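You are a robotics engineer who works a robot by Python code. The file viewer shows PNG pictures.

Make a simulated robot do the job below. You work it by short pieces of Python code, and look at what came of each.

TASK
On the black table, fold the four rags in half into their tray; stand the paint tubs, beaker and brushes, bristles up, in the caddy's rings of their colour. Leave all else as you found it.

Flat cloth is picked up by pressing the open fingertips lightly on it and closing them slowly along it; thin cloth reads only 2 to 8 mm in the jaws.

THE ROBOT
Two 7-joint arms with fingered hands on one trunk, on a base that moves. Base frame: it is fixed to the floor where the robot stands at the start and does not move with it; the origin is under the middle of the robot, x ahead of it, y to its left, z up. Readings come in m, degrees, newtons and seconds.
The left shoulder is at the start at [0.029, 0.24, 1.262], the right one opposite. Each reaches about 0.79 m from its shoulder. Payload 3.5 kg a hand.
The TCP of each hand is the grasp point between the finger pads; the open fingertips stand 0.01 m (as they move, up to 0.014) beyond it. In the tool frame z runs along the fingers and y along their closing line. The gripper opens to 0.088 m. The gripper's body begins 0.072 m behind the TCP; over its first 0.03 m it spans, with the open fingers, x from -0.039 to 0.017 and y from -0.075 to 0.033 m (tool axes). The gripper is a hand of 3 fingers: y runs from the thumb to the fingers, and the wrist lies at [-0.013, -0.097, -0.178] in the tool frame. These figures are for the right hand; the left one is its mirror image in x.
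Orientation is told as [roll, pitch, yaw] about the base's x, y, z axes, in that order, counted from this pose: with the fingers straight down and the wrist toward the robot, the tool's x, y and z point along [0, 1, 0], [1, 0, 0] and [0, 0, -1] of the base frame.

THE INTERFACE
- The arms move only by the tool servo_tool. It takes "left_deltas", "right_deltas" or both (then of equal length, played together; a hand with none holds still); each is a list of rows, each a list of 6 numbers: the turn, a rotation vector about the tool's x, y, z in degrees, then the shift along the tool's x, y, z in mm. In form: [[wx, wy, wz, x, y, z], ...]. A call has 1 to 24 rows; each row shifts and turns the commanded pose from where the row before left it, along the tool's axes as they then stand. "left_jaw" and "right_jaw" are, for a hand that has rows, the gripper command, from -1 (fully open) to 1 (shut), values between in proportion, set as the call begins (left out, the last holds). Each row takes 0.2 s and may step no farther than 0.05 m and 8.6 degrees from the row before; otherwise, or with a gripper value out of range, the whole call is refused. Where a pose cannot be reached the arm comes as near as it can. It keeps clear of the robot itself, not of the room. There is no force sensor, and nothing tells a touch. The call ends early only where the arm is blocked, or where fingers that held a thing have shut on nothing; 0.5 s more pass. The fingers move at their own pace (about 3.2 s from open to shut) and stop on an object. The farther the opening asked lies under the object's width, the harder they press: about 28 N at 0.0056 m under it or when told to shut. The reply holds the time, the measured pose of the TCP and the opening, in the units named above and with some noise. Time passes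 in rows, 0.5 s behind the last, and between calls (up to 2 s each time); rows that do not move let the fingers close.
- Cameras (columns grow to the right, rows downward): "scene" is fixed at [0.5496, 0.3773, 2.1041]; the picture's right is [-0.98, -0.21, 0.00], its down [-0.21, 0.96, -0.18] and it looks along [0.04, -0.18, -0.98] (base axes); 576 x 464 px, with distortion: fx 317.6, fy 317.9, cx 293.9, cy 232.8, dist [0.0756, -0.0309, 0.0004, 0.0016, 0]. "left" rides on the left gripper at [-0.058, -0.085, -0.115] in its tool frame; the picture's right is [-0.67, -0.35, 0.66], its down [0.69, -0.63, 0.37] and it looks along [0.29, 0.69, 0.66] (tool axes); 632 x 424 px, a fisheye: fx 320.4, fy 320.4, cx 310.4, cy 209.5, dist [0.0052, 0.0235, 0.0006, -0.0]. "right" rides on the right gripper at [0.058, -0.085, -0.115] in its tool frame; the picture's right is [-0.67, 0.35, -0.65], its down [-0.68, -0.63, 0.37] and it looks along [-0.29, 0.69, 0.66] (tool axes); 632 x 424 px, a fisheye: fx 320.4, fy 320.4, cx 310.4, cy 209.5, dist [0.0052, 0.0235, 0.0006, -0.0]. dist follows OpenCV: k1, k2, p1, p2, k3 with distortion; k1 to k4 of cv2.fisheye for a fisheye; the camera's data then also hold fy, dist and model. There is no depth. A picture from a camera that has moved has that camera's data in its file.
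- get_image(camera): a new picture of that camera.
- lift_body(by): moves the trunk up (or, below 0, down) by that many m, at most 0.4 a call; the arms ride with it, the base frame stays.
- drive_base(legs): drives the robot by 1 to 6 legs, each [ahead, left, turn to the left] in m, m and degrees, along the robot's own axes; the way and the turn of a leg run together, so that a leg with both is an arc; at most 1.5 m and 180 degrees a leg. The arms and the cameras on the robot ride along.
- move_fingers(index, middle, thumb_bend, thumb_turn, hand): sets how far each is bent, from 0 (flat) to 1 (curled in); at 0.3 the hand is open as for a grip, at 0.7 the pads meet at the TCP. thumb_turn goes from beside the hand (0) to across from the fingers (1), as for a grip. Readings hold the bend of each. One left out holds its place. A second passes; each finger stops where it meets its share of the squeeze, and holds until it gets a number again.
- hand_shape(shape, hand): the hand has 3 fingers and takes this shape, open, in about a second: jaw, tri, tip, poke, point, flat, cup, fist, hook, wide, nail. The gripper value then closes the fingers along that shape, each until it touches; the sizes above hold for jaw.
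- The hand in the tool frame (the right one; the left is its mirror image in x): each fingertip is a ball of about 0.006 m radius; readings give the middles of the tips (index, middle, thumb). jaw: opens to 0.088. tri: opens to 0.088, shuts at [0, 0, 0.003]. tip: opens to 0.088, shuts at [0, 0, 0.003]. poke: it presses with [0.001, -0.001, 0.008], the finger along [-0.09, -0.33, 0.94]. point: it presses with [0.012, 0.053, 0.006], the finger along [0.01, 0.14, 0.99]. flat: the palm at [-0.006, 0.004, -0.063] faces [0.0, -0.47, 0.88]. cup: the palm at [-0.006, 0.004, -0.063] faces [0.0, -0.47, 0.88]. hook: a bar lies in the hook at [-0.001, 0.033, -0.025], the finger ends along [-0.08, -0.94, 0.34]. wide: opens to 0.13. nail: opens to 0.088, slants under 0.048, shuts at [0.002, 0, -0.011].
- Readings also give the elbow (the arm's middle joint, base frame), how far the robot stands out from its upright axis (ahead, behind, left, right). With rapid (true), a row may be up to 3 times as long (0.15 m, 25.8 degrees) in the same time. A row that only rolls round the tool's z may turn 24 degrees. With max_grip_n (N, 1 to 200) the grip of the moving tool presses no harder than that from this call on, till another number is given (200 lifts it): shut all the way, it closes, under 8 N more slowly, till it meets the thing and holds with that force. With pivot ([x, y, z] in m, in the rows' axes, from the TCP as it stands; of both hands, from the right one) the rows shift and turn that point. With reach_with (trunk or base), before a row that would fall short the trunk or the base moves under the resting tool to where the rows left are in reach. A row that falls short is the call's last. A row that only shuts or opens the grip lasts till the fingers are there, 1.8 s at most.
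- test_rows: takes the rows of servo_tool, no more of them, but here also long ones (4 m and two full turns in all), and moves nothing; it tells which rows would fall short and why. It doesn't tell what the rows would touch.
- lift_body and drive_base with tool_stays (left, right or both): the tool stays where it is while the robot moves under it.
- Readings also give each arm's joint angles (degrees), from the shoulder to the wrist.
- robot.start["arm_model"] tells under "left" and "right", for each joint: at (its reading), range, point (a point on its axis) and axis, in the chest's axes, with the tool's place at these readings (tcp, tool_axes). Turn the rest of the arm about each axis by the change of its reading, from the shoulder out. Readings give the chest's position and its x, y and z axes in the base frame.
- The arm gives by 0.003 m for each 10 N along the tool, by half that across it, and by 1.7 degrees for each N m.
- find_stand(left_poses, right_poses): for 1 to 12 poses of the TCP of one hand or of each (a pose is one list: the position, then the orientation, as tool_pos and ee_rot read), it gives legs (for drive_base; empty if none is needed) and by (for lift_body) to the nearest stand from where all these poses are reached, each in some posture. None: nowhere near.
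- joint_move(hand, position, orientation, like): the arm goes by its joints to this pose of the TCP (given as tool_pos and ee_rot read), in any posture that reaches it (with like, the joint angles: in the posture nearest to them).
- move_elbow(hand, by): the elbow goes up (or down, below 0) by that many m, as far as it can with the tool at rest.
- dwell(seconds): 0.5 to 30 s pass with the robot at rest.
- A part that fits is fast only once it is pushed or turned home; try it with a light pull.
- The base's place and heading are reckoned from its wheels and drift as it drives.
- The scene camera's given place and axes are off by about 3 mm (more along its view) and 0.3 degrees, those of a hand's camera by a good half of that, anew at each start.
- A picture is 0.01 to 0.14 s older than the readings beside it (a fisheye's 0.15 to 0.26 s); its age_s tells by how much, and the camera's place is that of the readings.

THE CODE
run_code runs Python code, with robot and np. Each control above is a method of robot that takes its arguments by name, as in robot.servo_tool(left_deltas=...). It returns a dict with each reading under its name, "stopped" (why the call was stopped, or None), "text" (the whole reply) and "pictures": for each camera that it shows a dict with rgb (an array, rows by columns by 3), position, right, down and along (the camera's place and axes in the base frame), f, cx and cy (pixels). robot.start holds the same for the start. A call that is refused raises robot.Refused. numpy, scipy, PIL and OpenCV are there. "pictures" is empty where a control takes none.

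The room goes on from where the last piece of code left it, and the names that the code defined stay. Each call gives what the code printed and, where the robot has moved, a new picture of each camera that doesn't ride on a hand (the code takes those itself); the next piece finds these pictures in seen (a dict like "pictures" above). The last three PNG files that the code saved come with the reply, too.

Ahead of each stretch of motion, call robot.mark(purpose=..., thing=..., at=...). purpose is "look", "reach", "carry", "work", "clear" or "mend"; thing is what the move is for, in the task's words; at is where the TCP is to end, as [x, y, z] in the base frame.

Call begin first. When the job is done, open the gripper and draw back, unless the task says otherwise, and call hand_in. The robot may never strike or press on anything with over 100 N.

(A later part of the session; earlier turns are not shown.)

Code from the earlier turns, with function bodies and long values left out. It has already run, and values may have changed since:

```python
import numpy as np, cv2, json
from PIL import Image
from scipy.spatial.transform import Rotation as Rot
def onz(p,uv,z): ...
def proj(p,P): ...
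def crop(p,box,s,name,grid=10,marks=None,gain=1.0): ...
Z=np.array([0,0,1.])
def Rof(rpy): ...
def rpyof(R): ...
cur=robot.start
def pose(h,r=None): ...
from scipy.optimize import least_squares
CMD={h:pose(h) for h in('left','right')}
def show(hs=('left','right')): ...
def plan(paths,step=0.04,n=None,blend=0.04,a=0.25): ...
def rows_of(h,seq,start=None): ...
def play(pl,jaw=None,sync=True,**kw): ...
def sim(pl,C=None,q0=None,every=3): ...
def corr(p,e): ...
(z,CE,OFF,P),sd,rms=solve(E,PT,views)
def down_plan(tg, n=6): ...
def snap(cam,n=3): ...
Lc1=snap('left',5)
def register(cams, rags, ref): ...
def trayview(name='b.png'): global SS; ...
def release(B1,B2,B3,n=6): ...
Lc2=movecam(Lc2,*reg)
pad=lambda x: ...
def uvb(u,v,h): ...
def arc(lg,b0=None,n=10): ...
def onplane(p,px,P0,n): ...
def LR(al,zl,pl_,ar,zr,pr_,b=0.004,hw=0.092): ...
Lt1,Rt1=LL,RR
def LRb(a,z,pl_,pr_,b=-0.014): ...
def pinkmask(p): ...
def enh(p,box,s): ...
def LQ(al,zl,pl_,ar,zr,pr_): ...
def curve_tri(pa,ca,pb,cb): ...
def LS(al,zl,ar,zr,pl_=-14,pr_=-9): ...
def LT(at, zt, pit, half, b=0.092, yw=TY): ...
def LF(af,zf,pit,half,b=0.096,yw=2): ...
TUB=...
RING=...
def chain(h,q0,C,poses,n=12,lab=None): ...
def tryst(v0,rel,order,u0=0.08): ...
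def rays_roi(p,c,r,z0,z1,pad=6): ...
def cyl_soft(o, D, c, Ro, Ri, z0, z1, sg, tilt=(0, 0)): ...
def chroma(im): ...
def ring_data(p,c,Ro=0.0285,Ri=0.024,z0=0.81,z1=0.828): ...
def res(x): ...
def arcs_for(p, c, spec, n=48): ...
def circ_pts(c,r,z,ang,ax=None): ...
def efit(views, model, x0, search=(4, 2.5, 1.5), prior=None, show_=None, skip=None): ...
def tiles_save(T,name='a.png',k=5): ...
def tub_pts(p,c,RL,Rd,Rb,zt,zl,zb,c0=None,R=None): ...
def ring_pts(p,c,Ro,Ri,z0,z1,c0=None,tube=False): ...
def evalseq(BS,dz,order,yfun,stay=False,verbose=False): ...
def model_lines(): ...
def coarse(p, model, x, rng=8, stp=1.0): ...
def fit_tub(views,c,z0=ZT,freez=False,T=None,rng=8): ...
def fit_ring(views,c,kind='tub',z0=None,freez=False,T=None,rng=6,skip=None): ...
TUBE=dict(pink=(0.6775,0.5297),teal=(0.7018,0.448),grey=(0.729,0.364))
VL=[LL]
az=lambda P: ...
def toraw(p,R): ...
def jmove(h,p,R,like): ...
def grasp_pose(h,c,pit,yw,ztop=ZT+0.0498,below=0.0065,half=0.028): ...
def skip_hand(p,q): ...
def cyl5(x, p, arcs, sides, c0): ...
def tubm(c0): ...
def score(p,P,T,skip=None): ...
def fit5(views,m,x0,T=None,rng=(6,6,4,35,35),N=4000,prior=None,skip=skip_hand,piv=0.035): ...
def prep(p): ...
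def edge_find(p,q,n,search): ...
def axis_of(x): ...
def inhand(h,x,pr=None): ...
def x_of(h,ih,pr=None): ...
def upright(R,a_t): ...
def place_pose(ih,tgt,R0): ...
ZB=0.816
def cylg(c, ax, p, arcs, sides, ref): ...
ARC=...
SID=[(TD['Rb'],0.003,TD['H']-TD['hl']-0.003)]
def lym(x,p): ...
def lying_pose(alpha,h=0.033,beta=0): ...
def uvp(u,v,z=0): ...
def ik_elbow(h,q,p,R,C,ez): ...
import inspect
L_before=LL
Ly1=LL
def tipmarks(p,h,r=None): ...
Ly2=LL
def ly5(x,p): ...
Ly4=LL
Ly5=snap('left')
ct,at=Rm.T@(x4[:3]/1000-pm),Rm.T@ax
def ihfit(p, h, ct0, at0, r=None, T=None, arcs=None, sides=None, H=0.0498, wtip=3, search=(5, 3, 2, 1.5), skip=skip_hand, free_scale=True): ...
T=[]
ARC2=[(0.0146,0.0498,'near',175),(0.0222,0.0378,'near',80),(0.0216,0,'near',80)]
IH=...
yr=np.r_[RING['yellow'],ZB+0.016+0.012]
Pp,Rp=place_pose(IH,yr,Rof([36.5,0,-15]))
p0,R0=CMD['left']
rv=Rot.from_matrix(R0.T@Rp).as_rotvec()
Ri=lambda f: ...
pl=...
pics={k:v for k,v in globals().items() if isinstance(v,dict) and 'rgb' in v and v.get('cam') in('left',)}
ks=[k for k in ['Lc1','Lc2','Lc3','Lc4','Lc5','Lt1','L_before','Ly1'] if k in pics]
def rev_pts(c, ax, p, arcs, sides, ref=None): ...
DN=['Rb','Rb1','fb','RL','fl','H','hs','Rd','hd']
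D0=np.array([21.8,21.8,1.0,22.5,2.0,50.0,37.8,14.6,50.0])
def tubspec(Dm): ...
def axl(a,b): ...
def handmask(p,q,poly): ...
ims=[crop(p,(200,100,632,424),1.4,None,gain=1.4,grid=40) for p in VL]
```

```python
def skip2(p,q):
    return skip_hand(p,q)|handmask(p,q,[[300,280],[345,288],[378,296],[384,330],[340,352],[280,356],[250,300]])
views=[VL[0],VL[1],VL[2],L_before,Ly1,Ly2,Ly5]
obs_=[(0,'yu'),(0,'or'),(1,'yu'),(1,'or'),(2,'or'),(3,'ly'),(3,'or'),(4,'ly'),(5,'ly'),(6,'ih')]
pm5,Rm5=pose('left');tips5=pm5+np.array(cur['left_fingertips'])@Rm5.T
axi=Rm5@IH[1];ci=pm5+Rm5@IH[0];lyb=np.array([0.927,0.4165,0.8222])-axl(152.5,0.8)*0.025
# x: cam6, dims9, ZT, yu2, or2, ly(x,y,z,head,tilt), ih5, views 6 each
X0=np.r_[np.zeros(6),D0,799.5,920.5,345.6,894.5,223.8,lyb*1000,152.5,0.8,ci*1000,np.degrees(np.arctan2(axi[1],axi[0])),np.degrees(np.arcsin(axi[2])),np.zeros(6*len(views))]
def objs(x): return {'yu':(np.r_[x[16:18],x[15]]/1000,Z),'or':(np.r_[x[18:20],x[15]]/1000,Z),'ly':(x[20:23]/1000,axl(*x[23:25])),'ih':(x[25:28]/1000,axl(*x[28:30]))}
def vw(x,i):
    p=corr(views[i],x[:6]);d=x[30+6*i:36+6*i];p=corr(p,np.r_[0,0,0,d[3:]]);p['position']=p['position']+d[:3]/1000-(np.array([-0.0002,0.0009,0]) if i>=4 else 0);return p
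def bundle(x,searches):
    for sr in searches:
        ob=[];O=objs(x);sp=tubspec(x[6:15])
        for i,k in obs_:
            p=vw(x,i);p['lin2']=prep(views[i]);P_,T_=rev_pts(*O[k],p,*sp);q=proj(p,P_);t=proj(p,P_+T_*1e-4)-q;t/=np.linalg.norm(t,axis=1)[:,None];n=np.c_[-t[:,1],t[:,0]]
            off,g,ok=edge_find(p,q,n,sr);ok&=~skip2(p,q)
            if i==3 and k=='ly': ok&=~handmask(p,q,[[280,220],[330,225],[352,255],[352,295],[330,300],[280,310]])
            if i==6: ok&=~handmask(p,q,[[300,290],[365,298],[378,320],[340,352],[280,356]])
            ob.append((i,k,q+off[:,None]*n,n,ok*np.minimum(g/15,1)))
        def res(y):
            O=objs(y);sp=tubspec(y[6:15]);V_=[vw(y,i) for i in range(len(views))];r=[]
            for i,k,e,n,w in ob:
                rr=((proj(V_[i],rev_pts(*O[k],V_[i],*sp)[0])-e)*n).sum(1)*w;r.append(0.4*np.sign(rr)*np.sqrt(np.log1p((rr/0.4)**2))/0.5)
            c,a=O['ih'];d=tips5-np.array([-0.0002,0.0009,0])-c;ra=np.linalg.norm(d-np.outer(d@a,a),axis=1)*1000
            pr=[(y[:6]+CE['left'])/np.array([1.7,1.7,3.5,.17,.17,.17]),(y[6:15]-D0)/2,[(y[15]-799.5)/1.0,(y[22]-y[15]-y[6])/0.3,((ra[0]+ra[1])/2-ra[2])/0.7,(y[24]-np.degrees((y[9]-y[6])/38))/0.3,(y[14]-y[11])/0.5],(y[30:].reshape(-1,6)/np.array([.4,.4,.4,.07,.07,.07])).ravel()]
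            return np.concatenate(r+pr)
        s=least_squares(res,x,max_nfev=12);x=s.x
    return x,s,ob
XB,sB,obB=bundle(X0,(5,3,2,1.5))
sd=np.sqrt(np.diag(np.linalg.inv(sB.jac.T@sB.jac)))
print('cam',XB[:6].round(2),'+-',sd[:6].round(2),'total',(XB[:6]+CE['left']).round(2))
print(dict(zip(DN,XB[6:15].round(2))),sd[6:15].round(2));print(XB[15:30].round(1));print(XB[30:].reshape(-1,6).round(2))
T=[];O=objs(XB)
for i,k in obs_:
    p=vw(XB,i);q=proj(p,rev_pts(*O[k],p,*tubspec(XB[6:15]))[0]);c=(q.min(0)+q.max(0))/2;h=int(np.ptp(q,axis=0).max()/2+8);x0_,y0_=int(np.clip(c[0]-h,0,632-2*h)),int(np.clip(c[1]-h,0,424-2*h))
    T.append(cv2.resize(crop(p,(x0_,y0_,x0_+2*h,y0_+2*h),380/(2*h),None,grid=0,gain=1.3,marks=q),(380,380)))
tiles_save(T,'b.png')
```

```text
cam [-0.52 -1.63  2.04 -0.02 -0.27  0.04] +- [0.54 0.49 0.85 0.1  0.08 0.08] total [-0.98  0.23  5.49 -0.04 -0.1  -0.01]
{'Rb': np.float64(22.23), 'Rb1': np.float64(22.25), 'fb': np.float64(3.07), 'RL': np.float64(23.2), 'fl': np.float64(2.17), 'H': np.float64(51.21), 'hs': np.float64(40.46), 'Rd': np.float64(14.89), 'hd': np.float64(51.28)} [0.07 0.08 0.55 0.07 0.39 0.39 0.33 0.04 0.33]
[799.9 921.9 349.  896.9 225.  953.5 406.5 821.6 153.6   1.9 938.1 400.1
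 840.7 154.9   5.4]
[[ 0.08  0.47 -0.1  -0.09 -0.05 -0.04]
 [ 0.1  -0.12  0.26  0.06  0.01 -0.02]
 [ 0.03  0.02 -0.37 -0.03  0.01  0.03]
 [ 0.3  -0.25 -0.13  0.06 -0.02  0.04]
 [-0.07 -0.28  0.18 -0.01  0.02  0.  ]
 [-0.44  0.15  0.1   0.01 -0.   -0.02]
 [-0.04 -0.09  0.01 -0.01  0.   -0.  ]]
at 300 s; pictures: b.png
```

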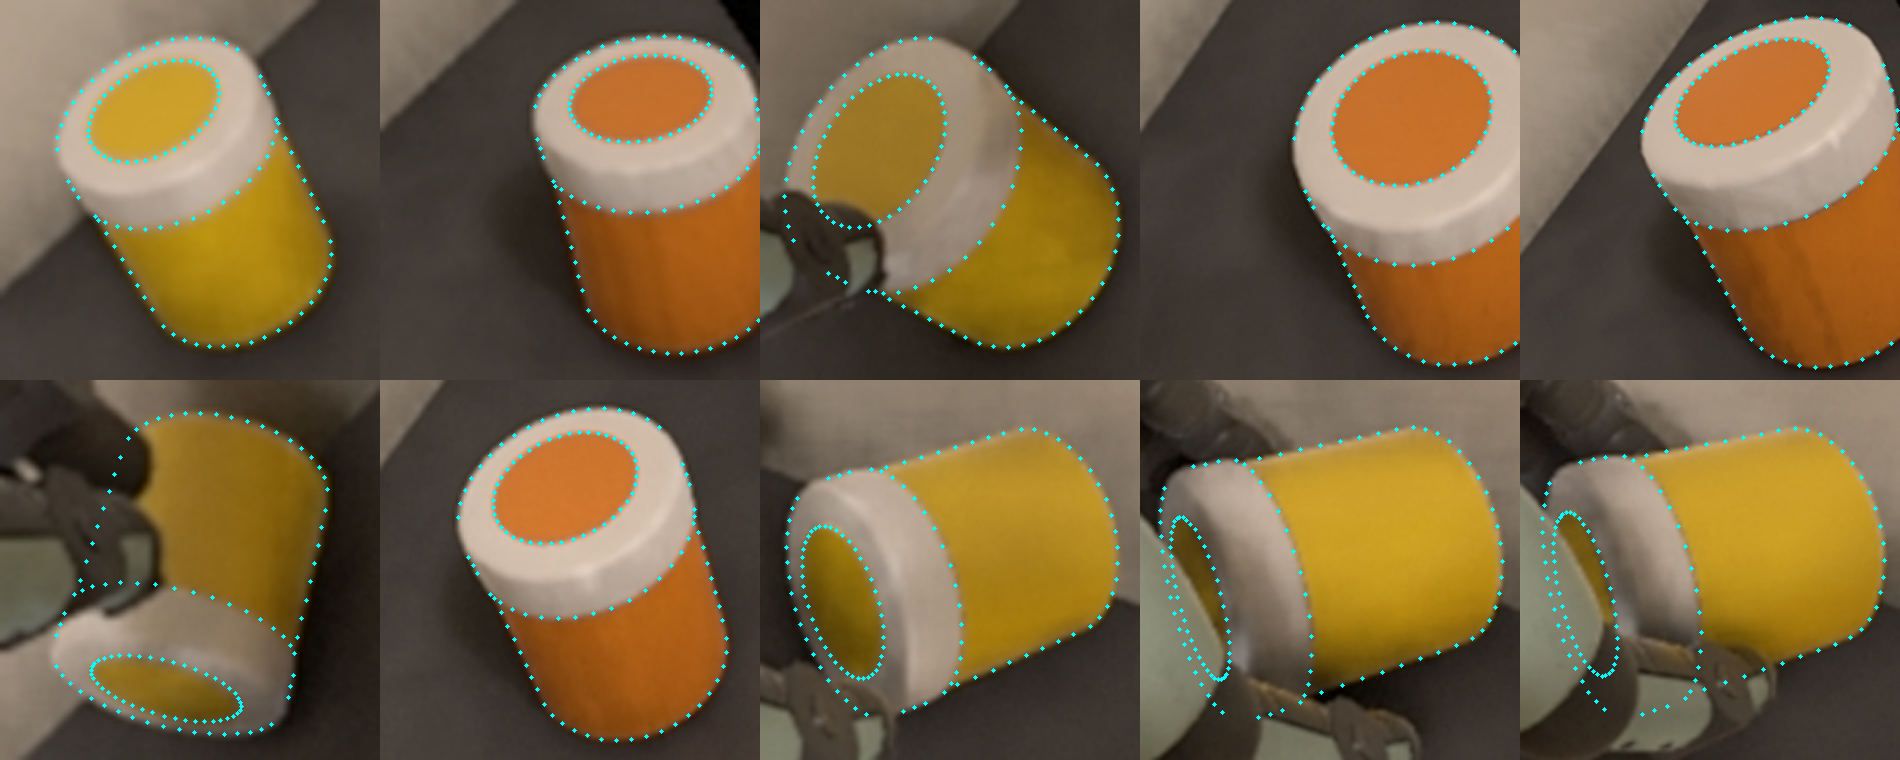

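```python
dCE=XB[:6].copy();CE['left']=CE['left']+dCE;DM=XB[6:15].copy();TSP=tubspec(DM)
TUB['orange']=np.array([0.8967,0.2259])
def fitc(p,c0,a0,spec,T=None,search=(5,3,2,1.5),skip=skip2,tips=None,wtip=1.0,ptilt=0.0,pz=0.0,pos_prior=0.0,quiet=False,extra=None):
    # a body of revolution in one or more pictures: bottom centre (m) and axis ; priors hold tilt / height to the start values
    vs=p if isinstance(p,list) else [p]
    a0=np.array(a0,float)/np.linalg.norm(a0);e1=np.cross([0.3,0.9,0.1],a0);e1/=np.linalg.norm(e1);e2=np.cross(a0,e1);c0=np.array(c0,float)
    def un(x):
        a=a0+e1*x[3]/100+e2*x[4]/100;return c0+x[:3]/1000,a/np.linalg.norm(a)
    def rad(x):
        c,a=un(x);d=tips-c;return np.linalg.norm(d-np.outer(d@a,a),axis=1)*1000,d@a*1000
    x=np.zeros(5)
    for sr in search:
        ob=[]
        for v in vs:
            P_,T_=rev_pts(*un(x),v,*spec);q=proj(v,P_);t=proj(v,P_+T_*1e-4)-q;t/=np.linalg.norm(t,axis=1)[:,None];n=np.c_[-t[:,1],t[:,0]]
            off,g,ok=edge_find(v,q,n,sr)
            if skip: ok&=~skip(v,q)
            if extra: ok&=~extra(v,q)
            ob.append((v,q+off[:,None]*n,n,ok*np.minimum(g/15,1),q))
        def res(y):
            rr=np.concatenate([((proj(v,rev_pts(*un(y),v,*spec)[0])-e)*n).sum(1)*w for v,e,n,w,q in ob]);rr=0.4*np.sign(rr)*np.sqrt(np.log1p((rr/0.4)**2))
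            tp=0 if tips is None else wtip*((rad(y)[0][0]+rad(y)[0][1])/2-rad(y)[0][2])
            return np.r_[rr,tp,y[3:]*(ptilt+1e-3),y[2]*pz,y[:3]*(pos_prior+1e-3)]
        s=least_squares(res,x);x=s.x
    c,a=un(x);f=s.fun[:-7];f=f[f!=0]
    if T is not None:
        for v,e,n,w,q in ob:
            q=proj(v,rev_pts(c,a,v,*spec)[0]);cc=(q.min(0)+q.max(0))/2;hh=int(max(np.ptp(q,axis=0).max()/2+10,16));Hh,Ww=v['rgb'].shape[:2];x0_,y0_=int(np.clip(cc[0]-hh,0,Ww-2*hh)),int(np.clip(cc[1]-hh,0,Hh-2*hh))
            T.append(cv2.resize(crop(v,(x0_,y0_,x0_+2*hh,y0_+2*hh),380/(2*hh),None,grid=0,gain=1.4,marks=q[w>0]),(380,380)))
    if not quiet: print('base',(c*1000).round(1),'axis',a.round(3),'e %.2f'%np.median(abs(f)),len(f),'' if tips is None else ('radial',rad(x)[0].round(1),'along',rad(x)[1].round(1)))
    return c,a
def tipsw(h,r=None):
    r=r or cur;p,R=pose(h,r);return p+np.array(r[h+'_fingertips'])@R.T
def to_ih(h,c,a):
    p,R=pose(h);return R.T@(c-p),R.T@a
def from_ih(h,ih):
    p,R=pose(h);return p+R@ih[0],R@ih[1]
LL=snap('left');T=[]
c,a=fitc(LL,*from_ih('left',IH),TSP,T=T,tips=tipsw('left'));IH=to_ih('left',c,a);print(IH)
c,a=fitc(LL,*from_ih('left',IH),TSP,T=T,tips=tipsw('left'),wtip=0);print(to_ih('left',c,a))
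tiles_save(T,'b.png')
yr=np.r_[RING['yellow']+np.array([0.002,0.001]),ZB+0.016+0.028]
Pp,Rp=place_pose(IH,yr,Rof([36.5,0,-15]));print(Pp,rpyof(Rp))
p0,R0=CMD['left'];rv=Rot.from_matrix(R0.T@Rp).as_rotvec()
pl=plan({'left':[(np.array([0.872,0.42,0.885]),Ri(0.2)),(np.array([0.77,0.452,0.918]),Ri(0.62)),(np.array([0.645,0.492,0.914]),Rp),(Pp,Rp)]})
print(len(pl['left']));print(robot.test_rows(left_deltas=rows_of('left',pl['left']))['text'][:400])
```

```text
base [937.8 401.1 840.8] axis [-0.902  0.422  0.095] e 0.19 51 ('radial', array([26.1, 25.6, 26. ]), 'along', array([29.5, 38.1, 34.2]))
(array([-0.0192,  0.0003,  0.0296]), array([ 0.5966, -0.0381, -0.8016]))
base [938.  401.1 840.6] axis [-0.901  0.424  0.092] e 0.21 51 ('radial', array([25.9, 25.3, 26.3]), 'along', array([29.8, 38.4, 34.3]))
(array([-0.0192,  0.0004,  0.0299]), array([ 0.5988, -0.0355, -0.8001]))
[0.6157 0.5005 0.8952] [ 36.6611   2.1834 -14.9969]
21
every row is in reach
left fingertips at the last pose, as now bent (base frame): [[0.636, 0.483, 0.889], [0.638, 0.495, 0.898], [0.588, 0.5, 0.894]]
at 300 s; pictures: scene, b.png
```

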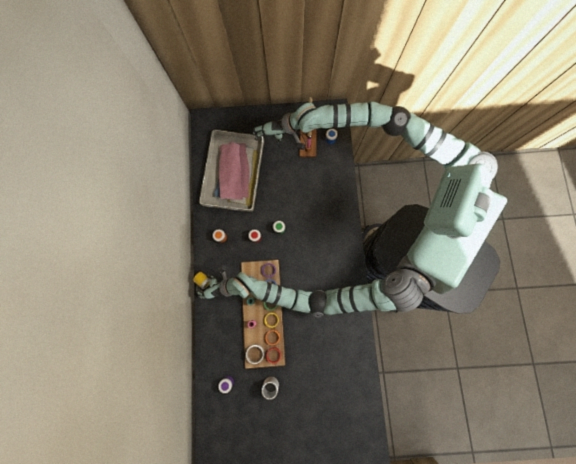

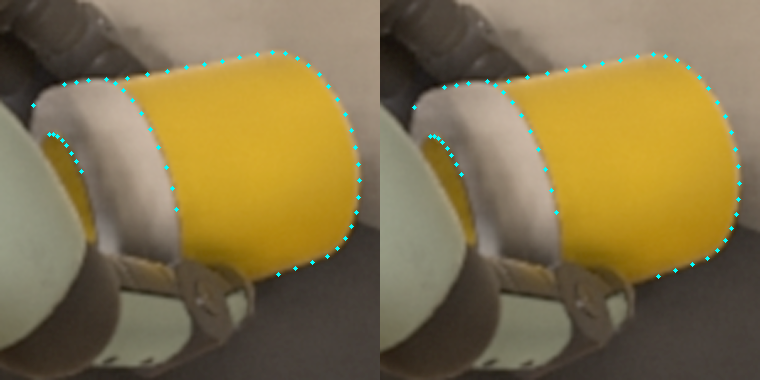

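```python
S_empty=snap('scene',8)
robot.mark(purpose='carry',thing='yellow paint tub',at=[float(x) for x in toraw(Pp-Z*0.044,Rp)[0]])
play(pl);show(['left']);print(cur['left_fingertips'])
LL=snap('left');Ly6=LL;T=[]
c,a=fitc(LL,*from_ih('left',IH),TSP,T=T,tips=tipsw('left'));print(to_ih('left',c,a))
crop(LL,(160,100,632,424),3,'a.png',gain=1.4,grid=20)
tiles_save(T,'b.png')
```

```text
left meas-cmd mm [-0.4471 -0.3     0.2739] deg [-0.1 -0.4 -0.1]
left [0.6153, 0.5002, 0.8955] [36.7, 1.8, -15.06] gap 0.0361 elb [0.274, 0.586, 0.958] q [-8.5, 64.7, 32.7, 125.8, 65.5, -104.0, 38.5]
t 304.8 base [0.0465, 0.1157, np.float64(-21.46)] chest [0.0831, 0.1048, 1.0772] pitch 13.4 [-0.159, 0.296] [0.82, 0.25, 0.59, 0.3]
[[-0.0052, 0.0247, 0.0021], [0.0108, 0.023, 0.0034], [-0.0007, -0.027, 0.0021]]
base [615.2 502.5 860.1] axis [-0.     0.006  1.   ] e 0.26 52 ('radial', array([25.9, 25.3, 26.3]), 'along', array([29.8, 38.4, 34.2]))
(array([-0.0194,  0.0004,  0.0297]), array([ 0.6017, -0.0334, -0.798 ]))
at 305 s; pictures: scene, a.png, b.png
```

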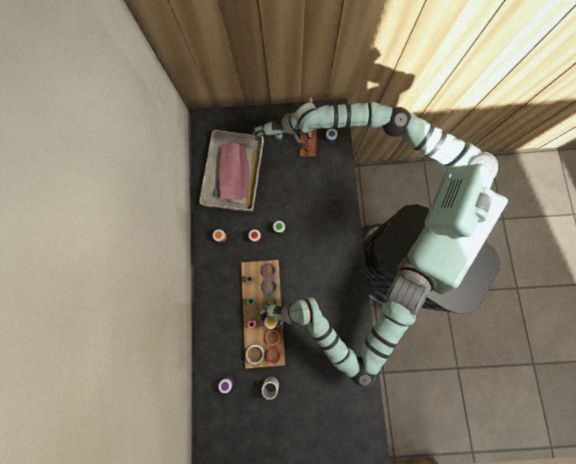

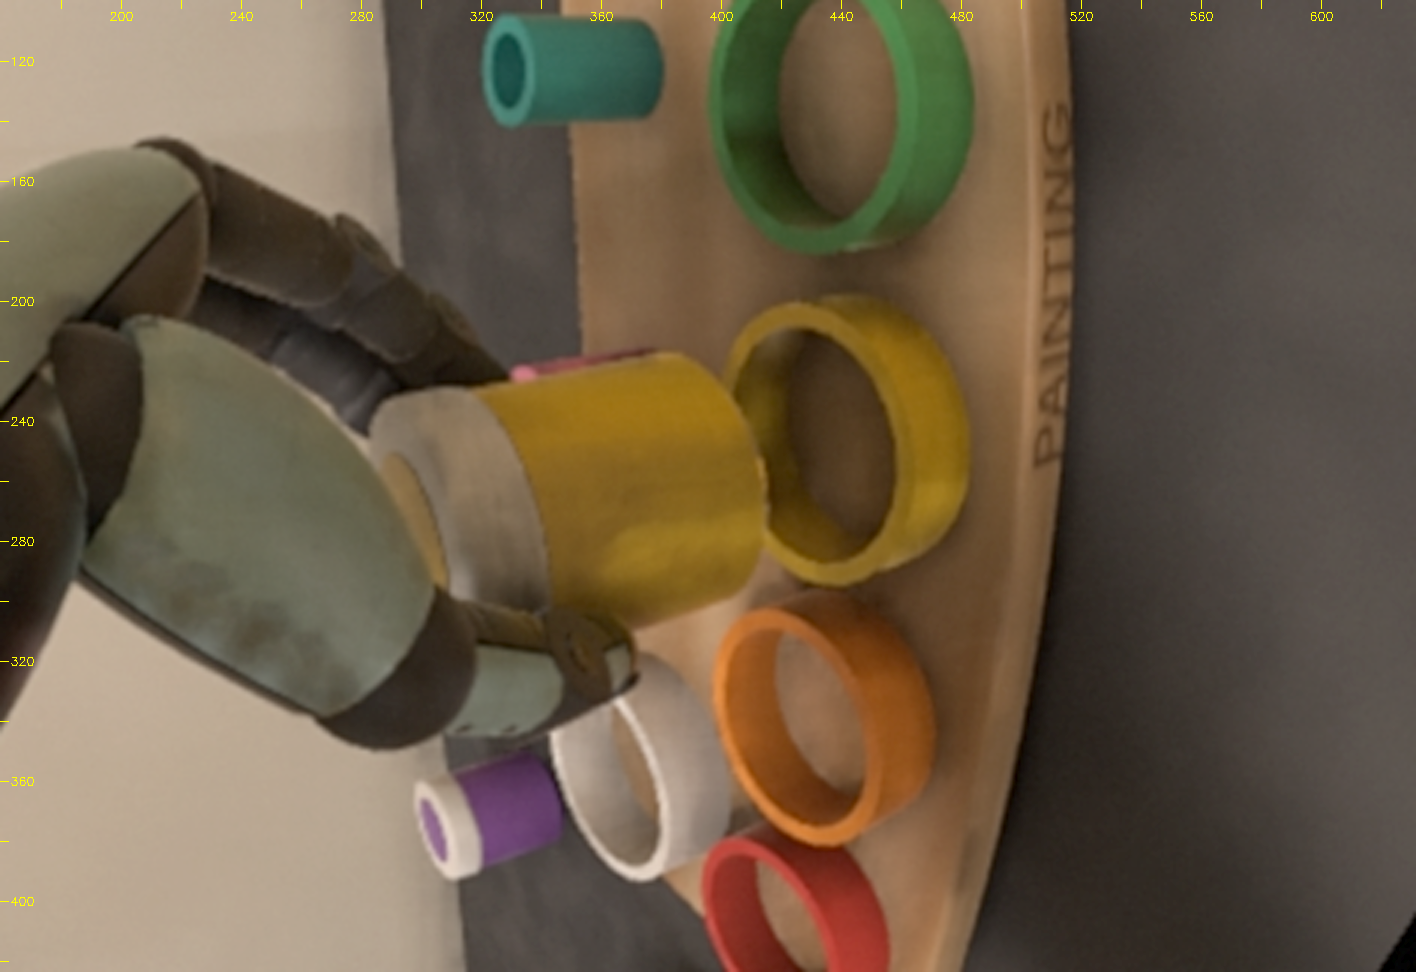

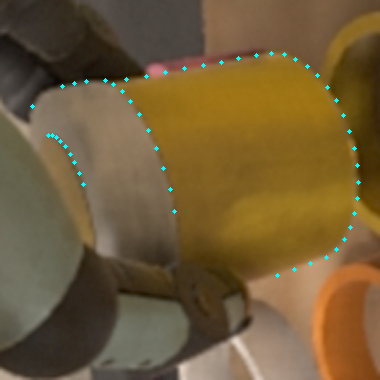

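```python
RN=['purple','blue','green','yellow','orange','red'];TN=['grey','teal','pink']
def ringspec(Ro,Ri,H,tube=False):
    if tube: return [(Ro,H,0,1,'far',85),(Ri,H,0,1,'near',175),(Ro,0,0,-1,'near',80)],[(Ro,0.004,Ro,H-0.004,5)]
    return [(Ro,H,0,1,'far',85),(Ri,H,0,1,'near',175),(Ro,0,0,-1,'near',80),(Ri,0,0,1,'far',42)],[(Ro,0.003,Ro,H-0.003,3)]
cviews=[Ly6,corr(VL[0],dCE),corr(Lc1,dCE),corr(Lc2,dCE),corr(Lt1,dCE)]
cobs=[(0,k) for k in('green','yellow','orange','red','white','teal')]+[(1,k) for k in('grey','teal','pink','blue')]+[(2,k) for k in('purple','blue','grey','pink')]+[(3,k) for k in('yellow','orange','red','white','pink','teal')]+[(4,k) for k in('purple','teal','pink')]
# x: cx,cy,heading,spacing,ZB, Ro,Ri,H, white(du,dv,Ro,Ri,H), tubes(du,dv0,step,Ro,Ri,H), per view 6
def cad(x):
    h=np.radians(x[2]);u=np.array([np.cos(h),np.sin(h),0]);v=np.array([-np.sin(h),np.cos(h),0]);o=np.r_[x[:2],x[4]];D={}
    for i,k in enumerate(RN): D[k]=((o+v*(i-3)*x[3])/1000,ringspec(*x[5:8]/1000))
    D['white']=((o+u*x[8]+v*x[9])/1000,ringspec(*x[10:13]/1000))
    for i,k in enumerate(TN): D[k]=((o+u*x[13]+v*(x[14]+(i-2)*x[15]))/1000,ringspec(*x[16:19]/1000,tube=True))
    return D
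hh=16.3;u_=axl(hh,0)[:2];v_=axl(hh+90,0)[:2];o_=RING['yellow']
C0=np.r_[o_*1000+[2,1],hh,64.1,816,27.3,23.3,17,(RING['white']-o_)@u_*1000,(RING['white']-o_)@v_*1000,32.8,29.2,21,(TUBE['pink']-o_)@u_*1000,(TUBE['pink']-o_)@v_*1000,85,13.2,8.9,36,np.zeros(6*len(cviews))]
def cvw(x,i):
    d=x[19+6*i:25+6*i];p=dict(cviews[i]);R=Rot.from_rotvec(np.radians(d[3:])).as_matrix();p['position']=p['position']+d[:3]/1000
    for k in('right','down','along'):p[k]=R@p[k]
    return p
SG=np.array([[.3,.3,.3,.05,.05,.05],[.7,.7,.5,.08,.08,.08],[3,3,.7,.1,.1,.4],[3,3,.7,.1,.1,.4],[1.5,1.5,.5,.08,.08,.2]])
def cbundle(x,searches):
    for sr in searches:
        ob=[];O=cad(x)
        for i,k in cobs:
            p=cvw(x,i);p['lin2']=prep(cviews[i]);P_,T_=rev_pts(O[k][0],Z,p,*O[k][1]);q=proj(p,P_);t=proj(p,P_+T_*1e-4)-q;t/=np.linalg.norm(t,axis=1)[:,None];n=np.c_[-t[:,1],t[:,0]]
            off,g,ok=edge_find(p,q,n,sr)
            if i==0: ok&=~skip2(p,q)&~handmask(p,q,[[300,230],[385,215],[402,228],[417,262],[412,292],[372,310],[300,300]])
            ob.append((i,k,q+off[:,None]*n,n,ok*np.minimum(g/15,1)))
        def res(y):
            O=cad(y);V_=[cvw(y,i) for i in range(len(cviews))];r=[]
            for i,k,e,n,w in ob:
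                rr=((proj(V_[i],rev_pts(O[k][0],Z,V_[i],*O[k][1])[0])-e)*n).sum(1)*w;r.append(0.4*np.sign(rr)*np.sqrt(np.log1p((rr/0.4)**2))/0.6)
            return np.concatenate(r+[(y[:19]-C0[:19])/5,(y[19:].reshape(-1,6)/SG).ravel()])
        s=least_squares(res,x,max_nfev=10);x=s.x
    return x,s,ob
XC,sC,obC=cbundle(C0,(5,4,3,2,1.5,1.5))
sd=np.sqrt(np.diag(np.linalg.inv(sC.jac.T@sC.jac)))
print(XC[:19].round(2));print(sd[:19].round(2));print(XC[19:].reshape(-1,6).round(2))
O=cad(XC)
def cmarks(i): return np.vstack([proj(cvw(XC,i),rev_pts(O[k][0],Z,cvw(XC,i),*O[k][1])[0]) for j,k in cobs if j==i])
crop(Ly6,(300,70,520,424),3.5,'a.png',gain=1.4,grid=0,marks=cmarks(0));crop(Lc2,(400,70,632,400),3.5,'b.png',gain=1.4,grid=0,marks=cmarks(3))
```

```text
code170:15: RuntimeWarning: invalid value encountered in sqrt
  hs=np.linspace(h0,h1,N);r=np.linspace(r0,r1,N)[:,None];s=r/D;Ps.append(c+hs[:,None]*ax+r*(s*d+sg*np.sqrt(1-s*s)*l));Ts.append(np.tile(ax,(N,1)))
Traceback (most recent call last):
  File "code174", line 37, in <module>
    XC,sC,obC=cbundle(C0,(5,4,3,2,1.5,1.5))
              ~~~~~~~^^^^^^^^^^^^^^^^^^^^^^
  File "code174", line 35, in cbundle
    s=least_squares(res,x,max_nfev=10);x=s.x
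ValueError: Residuals are not finite in the initial point.
at 305 s; pictures: none, as the robot has not moved
```

```python
cobs=[o for o in cobs if o!=(1,'blue')]
XC,sC,obC=cbundle(C0,(5,4,3,2,1.5,1.5))
sd=np.sqrt(np.diag(np.linalg.inv(sC.jac.T@sC.jac)))
print(XC[:19].round(2));print(sd[:19].round(2));print(XC[19:].reshape(-1,6).round(2))
O=cad(XC)
def cmarks(i): return np.vstack([proj(cvw(XC,i),rev_pts(O[k][0],Z,cvw(XC,i),*O[k][1])[0]) for j,k in cobs if j==i])
crop(Ly6,(300,70,520,424),3.5,'a.png',gain=1.4,grid=0,marks=cmarks(0));crop(Lc2,(400,70,632,400),3.5,'b.png',gain=1.4,grid=0,marks=cmarks(3))
```

```text
[617.58 504.52  16.09  64.64 813.68  27.53  23.18  15.81  69.73 116.92
  31.36  31.19  22.69  76.68   8.23  85.87  13.41   8.98  36.24]
[0.37 0.42 0.05 0.18 0.57 0.08 0.07 0.1  0.32 0.36 0.21 0.16 0.21 0.25
 0.11 0.25 0.06 0.04 0.14]
[[-0.13 -0.27  0.1  -0.05 -0.01 -0.03]
 [ 0.35  1.07 -0.38 -0.04 -0.02  0.05]
 [ 2.15  1.97  0.57 -0.05 -0.07 -0.02]
 [ 5.68  4.41  0.25 -0.08 -0.03 -0.19]
 [-0.45  0.13 -0.3  -0.1   0.02  0.15]]
at 305 s; pictures: a.png, b.png
```

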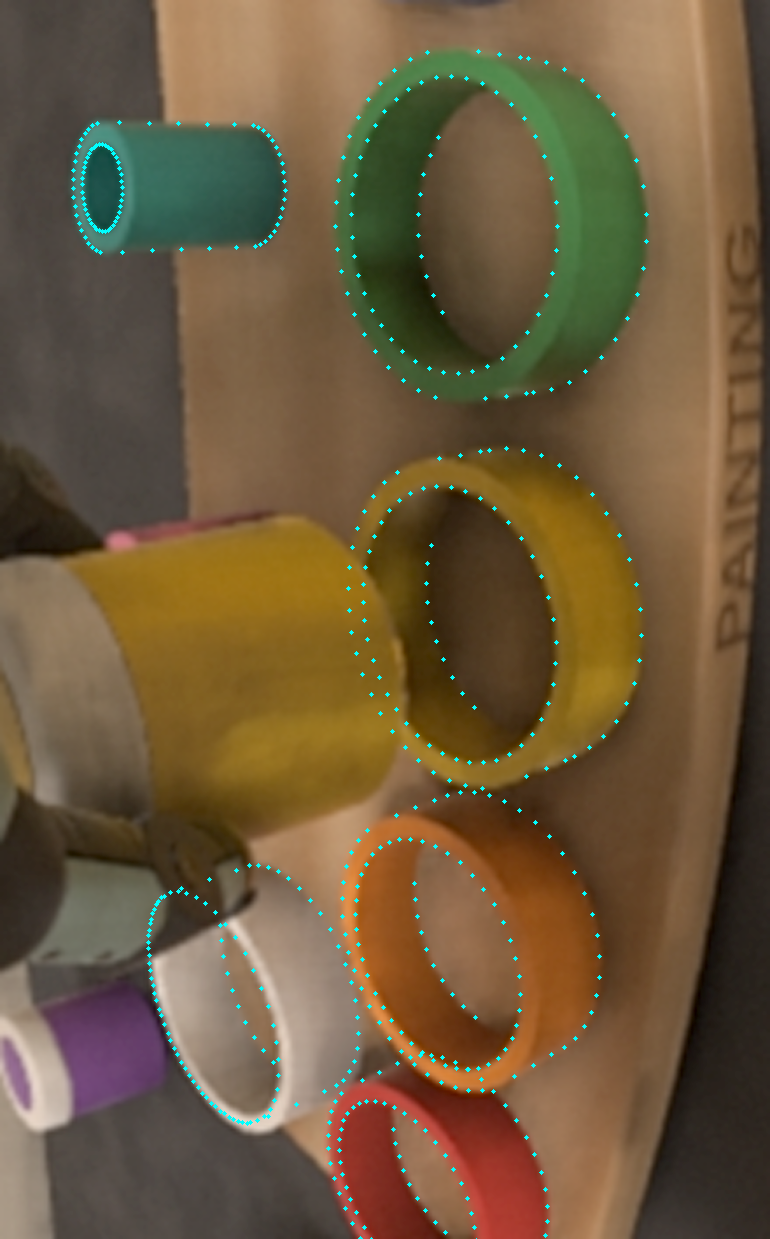

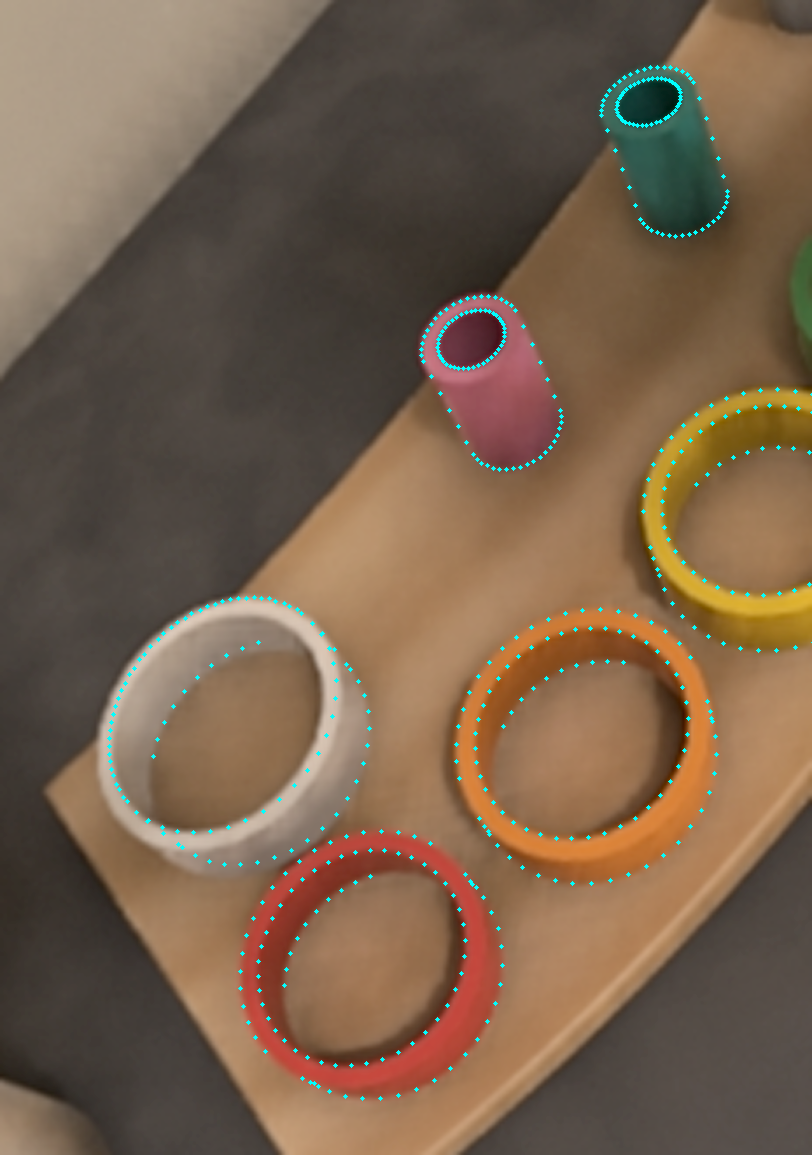

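```python
C1=XC.copy();C1[8:13]=[(RING['white']-o_)@u_*1000,(RING['white']-o_)@v_*1000,33.2,29.2,21];C0[:19]=C1[:19]
XC,sC,obC=cbundle(C1,(2.5,2,1.5,1.5));print(XC[:19].round(2));print(XC[19:25].round(2))
O=cad(XC);print({k:(v[0]*1000).round(1) for k,v in O.items()})
Sn=snap('scene',10);T=[]
ssp=([(DM[3]/1000,DM[5]/1000,0.002,1,'far',178),(DM[7]/1000,DM[5]/1000,0,1,'near',178)],[])
dsp=([(DM[7]/1000,DM[5]/1000,0,1,'near',178)],[])
cs,_=fitc(Sn,c,Z,dsp,T=T,search=(1.5,1,1),skip=None,ptilt=10,pz=10);print('scene-hand tub',((cs-c)*1000).round(1))
rsp=([(XC[5]/1000,XC[7]/1000,0,1,'far',178),(XC[6]/1000,XC[7]/1000,0,1,'near',178)],[])
for k in ('yellow','orange','red'):
    cr,_=fitc(S_empty,O[k][0],Z,rsp,T=T,search=(1,1,1),skip=None,ptilt=10,pz=10,quiet=True);print(k,'scene-hand ring',((cr-O[k][0])*1000).round(1))
for k in ('purple','blue','orange','red'):
    cr,_=fitc(Sn,O[k][0],Z,rsp,T=T,search=(1,1,1),skip=None,ptilt=10,pz=10,quiet=True);print(k,'scene-hand ring now',((cr-O[k][0])*1000).round(1))
tiles_save(T,'b.png')
crop(Ly6,(300,70,520,424),3,'a.png',gain=1.4,grid=0,marks=cmarks(0))
```

```text
[617.6  504.54  16.09  64.66 813.62  27.53  23.19  15.81  70.82 119.28
  33.8   29.22  20.13  76.68   8.23  85.89  13.41   8.98  36.25]
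[-0.13 -0.26  0.09 -0.05 -0.   -0.03]
{'purple': array([671.4, 318.2, 813.6]), 'blue': array([653.4, 380.3, 813.6]), 'green': array([635.5, 442.4, 813.6]), 'yellow': array([617.6, 504.5, 813.6]), 'orange': array([599.7, 566.7, 813.6]), 'red': array([581.8, 628.8, 813.6]), 'white': array([652.6, 638.8, 813.6]), 'grey': array([736.6, 368.7, 813.6]), 'teal': array([712.8, 451.2, 813.6]), 'pink': array([689. , 533.7, 813.6])}
base [615.3 500.5 860.1] axis [-0. -0.  1.] e 0.23 24 
scene-hand tub [ 0.1 -2.   0. ]
yellow scene-hand ring [-0.5 -0.2 -0. ]
orange scene-hand ring [-0.5 -0.8 -0. ]
red scene-hand ring [ 0.8 -1.6  0. ]
purple scene-hand ring now [ 1.2 -0.3  0. ]
blue scene-hand ring now [ 1.1  0.9 -0. ]
orange scene-hand ring now [-1.6 -0.8  0. ]
red scene-hand ring now [ 0.4 -1.7  0. ]
at 305 s; pictures: b.png, a.png
```

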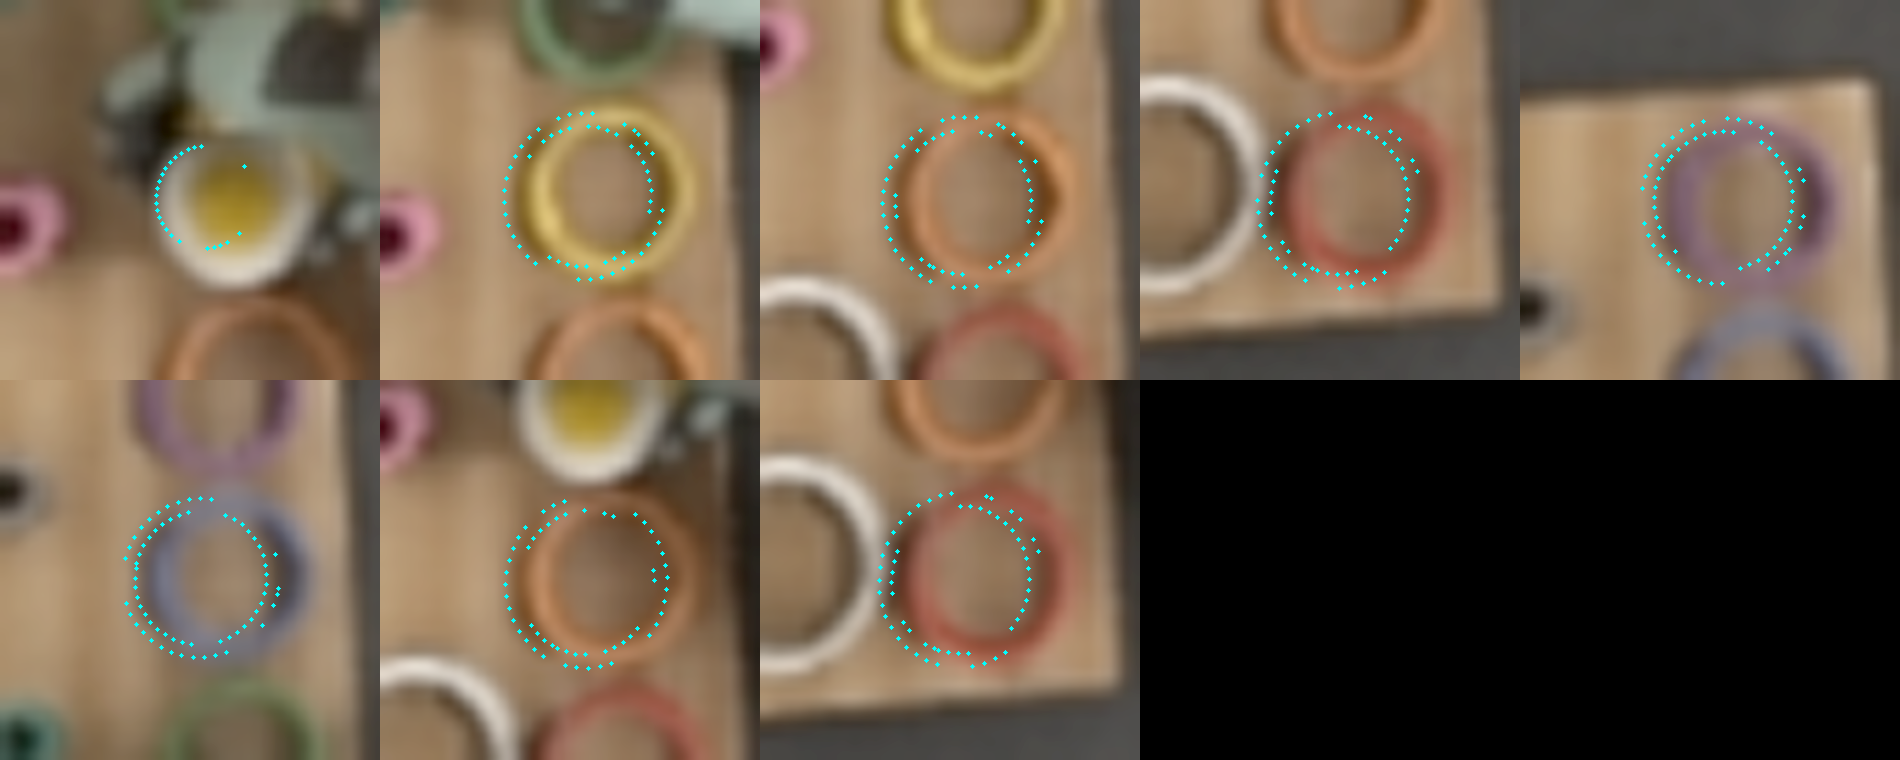

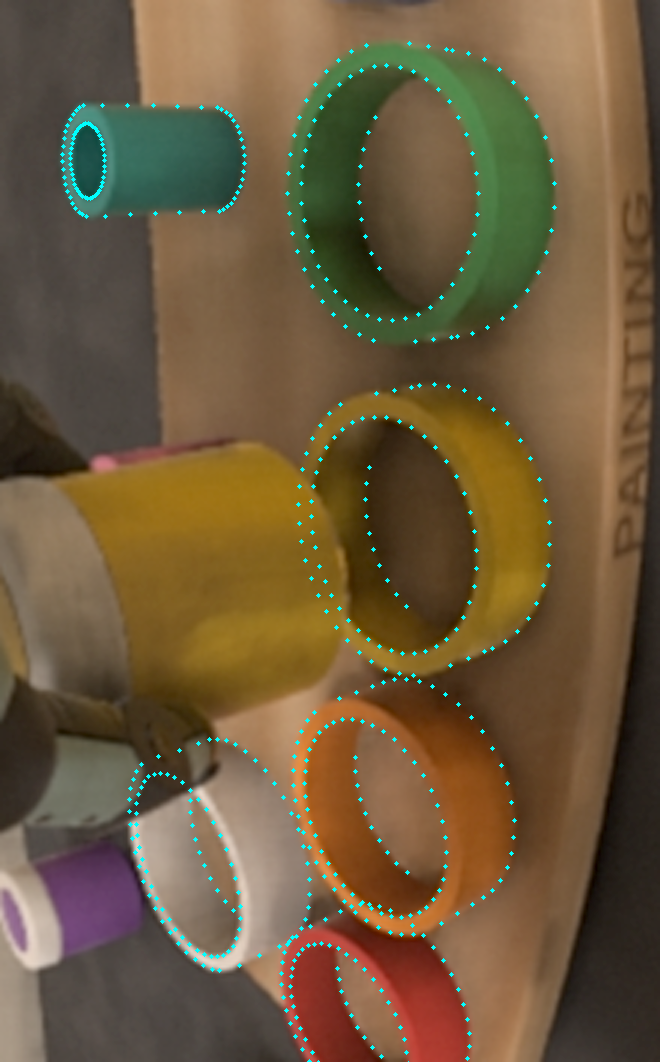

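```python
from scipy.special import erf
from scipy.optimize import minimize
def blobfit(p,c,radii,rmax,sig=0.0035,rng=0.012,ann=False,chroma=True):
    # overhead picture: round flat marks at the height of c
    q=proj(p,np.array([c]))[0];n=int(rmax/0.0035)+6;xs,ys=np.meshgrid(np.arange(int(q[0])-n,int(q[0])+n+1),np.arange(int(q[1])-n,int(q[1])+n+1))
    W=np.array([onz(p,np.array([a,b],float),c[2]) for a,b in zip(xs.ravel(),ys.ravel())])[:,:2];I=(p['rgb'][ys.ravel(),xs.ravel()].astype(float)/255)
    if chroma: I=np.c_[I[:,0]-I[:,1],(I[:,0]+I[:,1])/2-I[:,2]]/(I.mean(1)[:,None]+0.05)
    def cost(d):
        r=np.linalg.norm(W-c[:2]-d/1000,axis=1);w=0.5*(1-erf((r-rmax)/0.003));M=[0.5*(1-erf((r-R_)/sig/1.414)) for R_ in radii]
        if ann: M=[M[0]-M[1]]
        A=np.c_[np.ones(len(r)),np.array(M).T]*np.sqrt(w)[:,None];B=I*np.sqrt(w)[:,None];e=B-A@np.linalg.lstsq(A,B,rcond=None)[0];B0=B-A[:,:1]@np.linalg.lstsq(A[:,:1],B,rcond=None)[0]
        return (e**2).sum()/(B0**2).sum()
    g=[np.array([a,b]) for a in np.arange(-rng,rng,0.003)*1000 for b in np.arange(-rng,rng,0.003)*1000];d=min(g,key=cost)
    s=minimize(cost,d,method='Nelder-Mead',options=dict(xatol=0.05,initial_simplex=[d,d+[1,0],d+[0,1]]));return s.x.round(1),round(s.fun,2)
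print('tub',blobfit(Sn,c+a*0.0512,[0.0149],0.021))
for k in ('yellow','orange','red','green'): print(k,blobfit(S_empty,O[k][0]+Z*0.014,[0.0274,0.0234],0.033,ann=True))
for k in ('purple','blue','orange','red'): print(k,'now',blobfit(Sn,O[k][0]+Z*0.014,[0.0274,0.0234],0.033,ann=True))
for k in ('orange','red','green','purple'): print(k,'tub',blobfit(Sn,np.r_[TUB[k],0.851],[0.0149],0.021))
```

```text
tub (array([-9.1, -3.1]), np.float64(0.1))
yellow (array([-3.8, -2.7]), np.float64(0.58))
orange (array([-4.3, -3.5]), np.float64(0.48))
red (array([-7. , -5.5]), np.float64(0.25))
green (array([-11. ,  -4.4]), np.float64(0.96))
purple now (array([-9.3, -1.2]), np.float64(0.29))
blue now (array([-9.1, -1.9]), np.float64(0.17))
orange now (array([-5.2, -2.3]), np.float64(0.67))
red now (array([-7.1, -5.5]), np.float64(0.26))
orange tub (array([-9.5, -2.4]), np.float64(0.08))
red tub (array([-6.2, -0.7]), np.float64(0.12))
green tub (array([-7. , -2.4]), np.float64(0.14))
purple tub (array([-8.5, -4.4]), np.float64(0.09))
at 305 s; pictures: none, as the robot has not moved
```

```python
ZB=0.8137;CAD=cad(XC)
for k in RN+['white']: RING[k]=CAD[k][0][:2].copy()
for k in TN: TUBE[k]=CAD[k][0][:2].copy()
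IH=to_ih('left',c,a)
tgt=np.array([0.6180,0.5047,ZB+0.016+0.002])
Pp,Rp=place_pose(IH,tgt,CMD['left'][1])
play(down_plan({'left':(Pp,Rp)},n=4));show(['left'])
LL=snap('left');Ly7=LL;T=[]
c,a=fitc(LL,*from_ih('left',IH),TSP,T=T,tips=tipsw('left'),search=(2,1.5,1.5))
def hull_of(p,c,a,spec,grow=1.5):
    P_=rev_pts(c,a,p,*spec)[0];h=cv2.convexHull(proj(p,P_).astype(np.float32))[:,0]
    return lambda v,q:np.array([cv2.pointPolygonTest(h,(float(x),float(y)),True)>-grow for x,y in q])
for k in ('yellow','green','orange'):
    cr,_=fitc(LL,CAD[k][0],Z,CAD[k][1],T=T,search=(2.5,1.5,1.5),ptilt=10,pz=1.0,extra=hull_of(LL,c,a,TSP));print(k,((cr-CAD[k][0])*1000).round(1))
tiles_save(T,'b.png');crop(LL,(270,170,470,370),5,'a.png',gain=1.6,grid=0)
```

```text
left meas-cmd mm [-0.2646 -0.4279  0.3109] deg [-0.3  0.1  0. ]
left [0.6179, 0.5018, 0.8674] [36.7, 1.9, -14.96] gap 0.0361 elb [0.268, 0.582, 0.945] q [-8.7, 62.1, 28.9, 124.4, 59.4, -99.5, 36.7]
t 305.8 base [0.0465, 0.1157, np.float64(-21.46)] chest [0.0832, 0.1049, 1.0772] pitch 13.4 [-0.159, 0.296] [0.82, 0.25, 0.59, 0.3]
base [617.5 504.3 831.7] axis [0.004 0.005 1.   ] e 0.16 54 ('radial', array([26. , 25.3, 26.2]), 'along', array([30.1, 38.7, 34.4]))
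base [618.1 504.6 813.4] axis [ 0. -0.  1.] e 0.14 53 
yellow [ 0.5  0.  -0.2]
base [636.3 442.7 813. ] axis [ 0. -0.  1.] e 0.16 99 
green [ 0.8  0.3 -0.6]
base [600.  565.8 813.9] axis [-0. -0.  1.] e 0.16 84 
orange [ 0.3 -0.9  0.3]
at 306 s; pictures: scene, b.png, a.png
```

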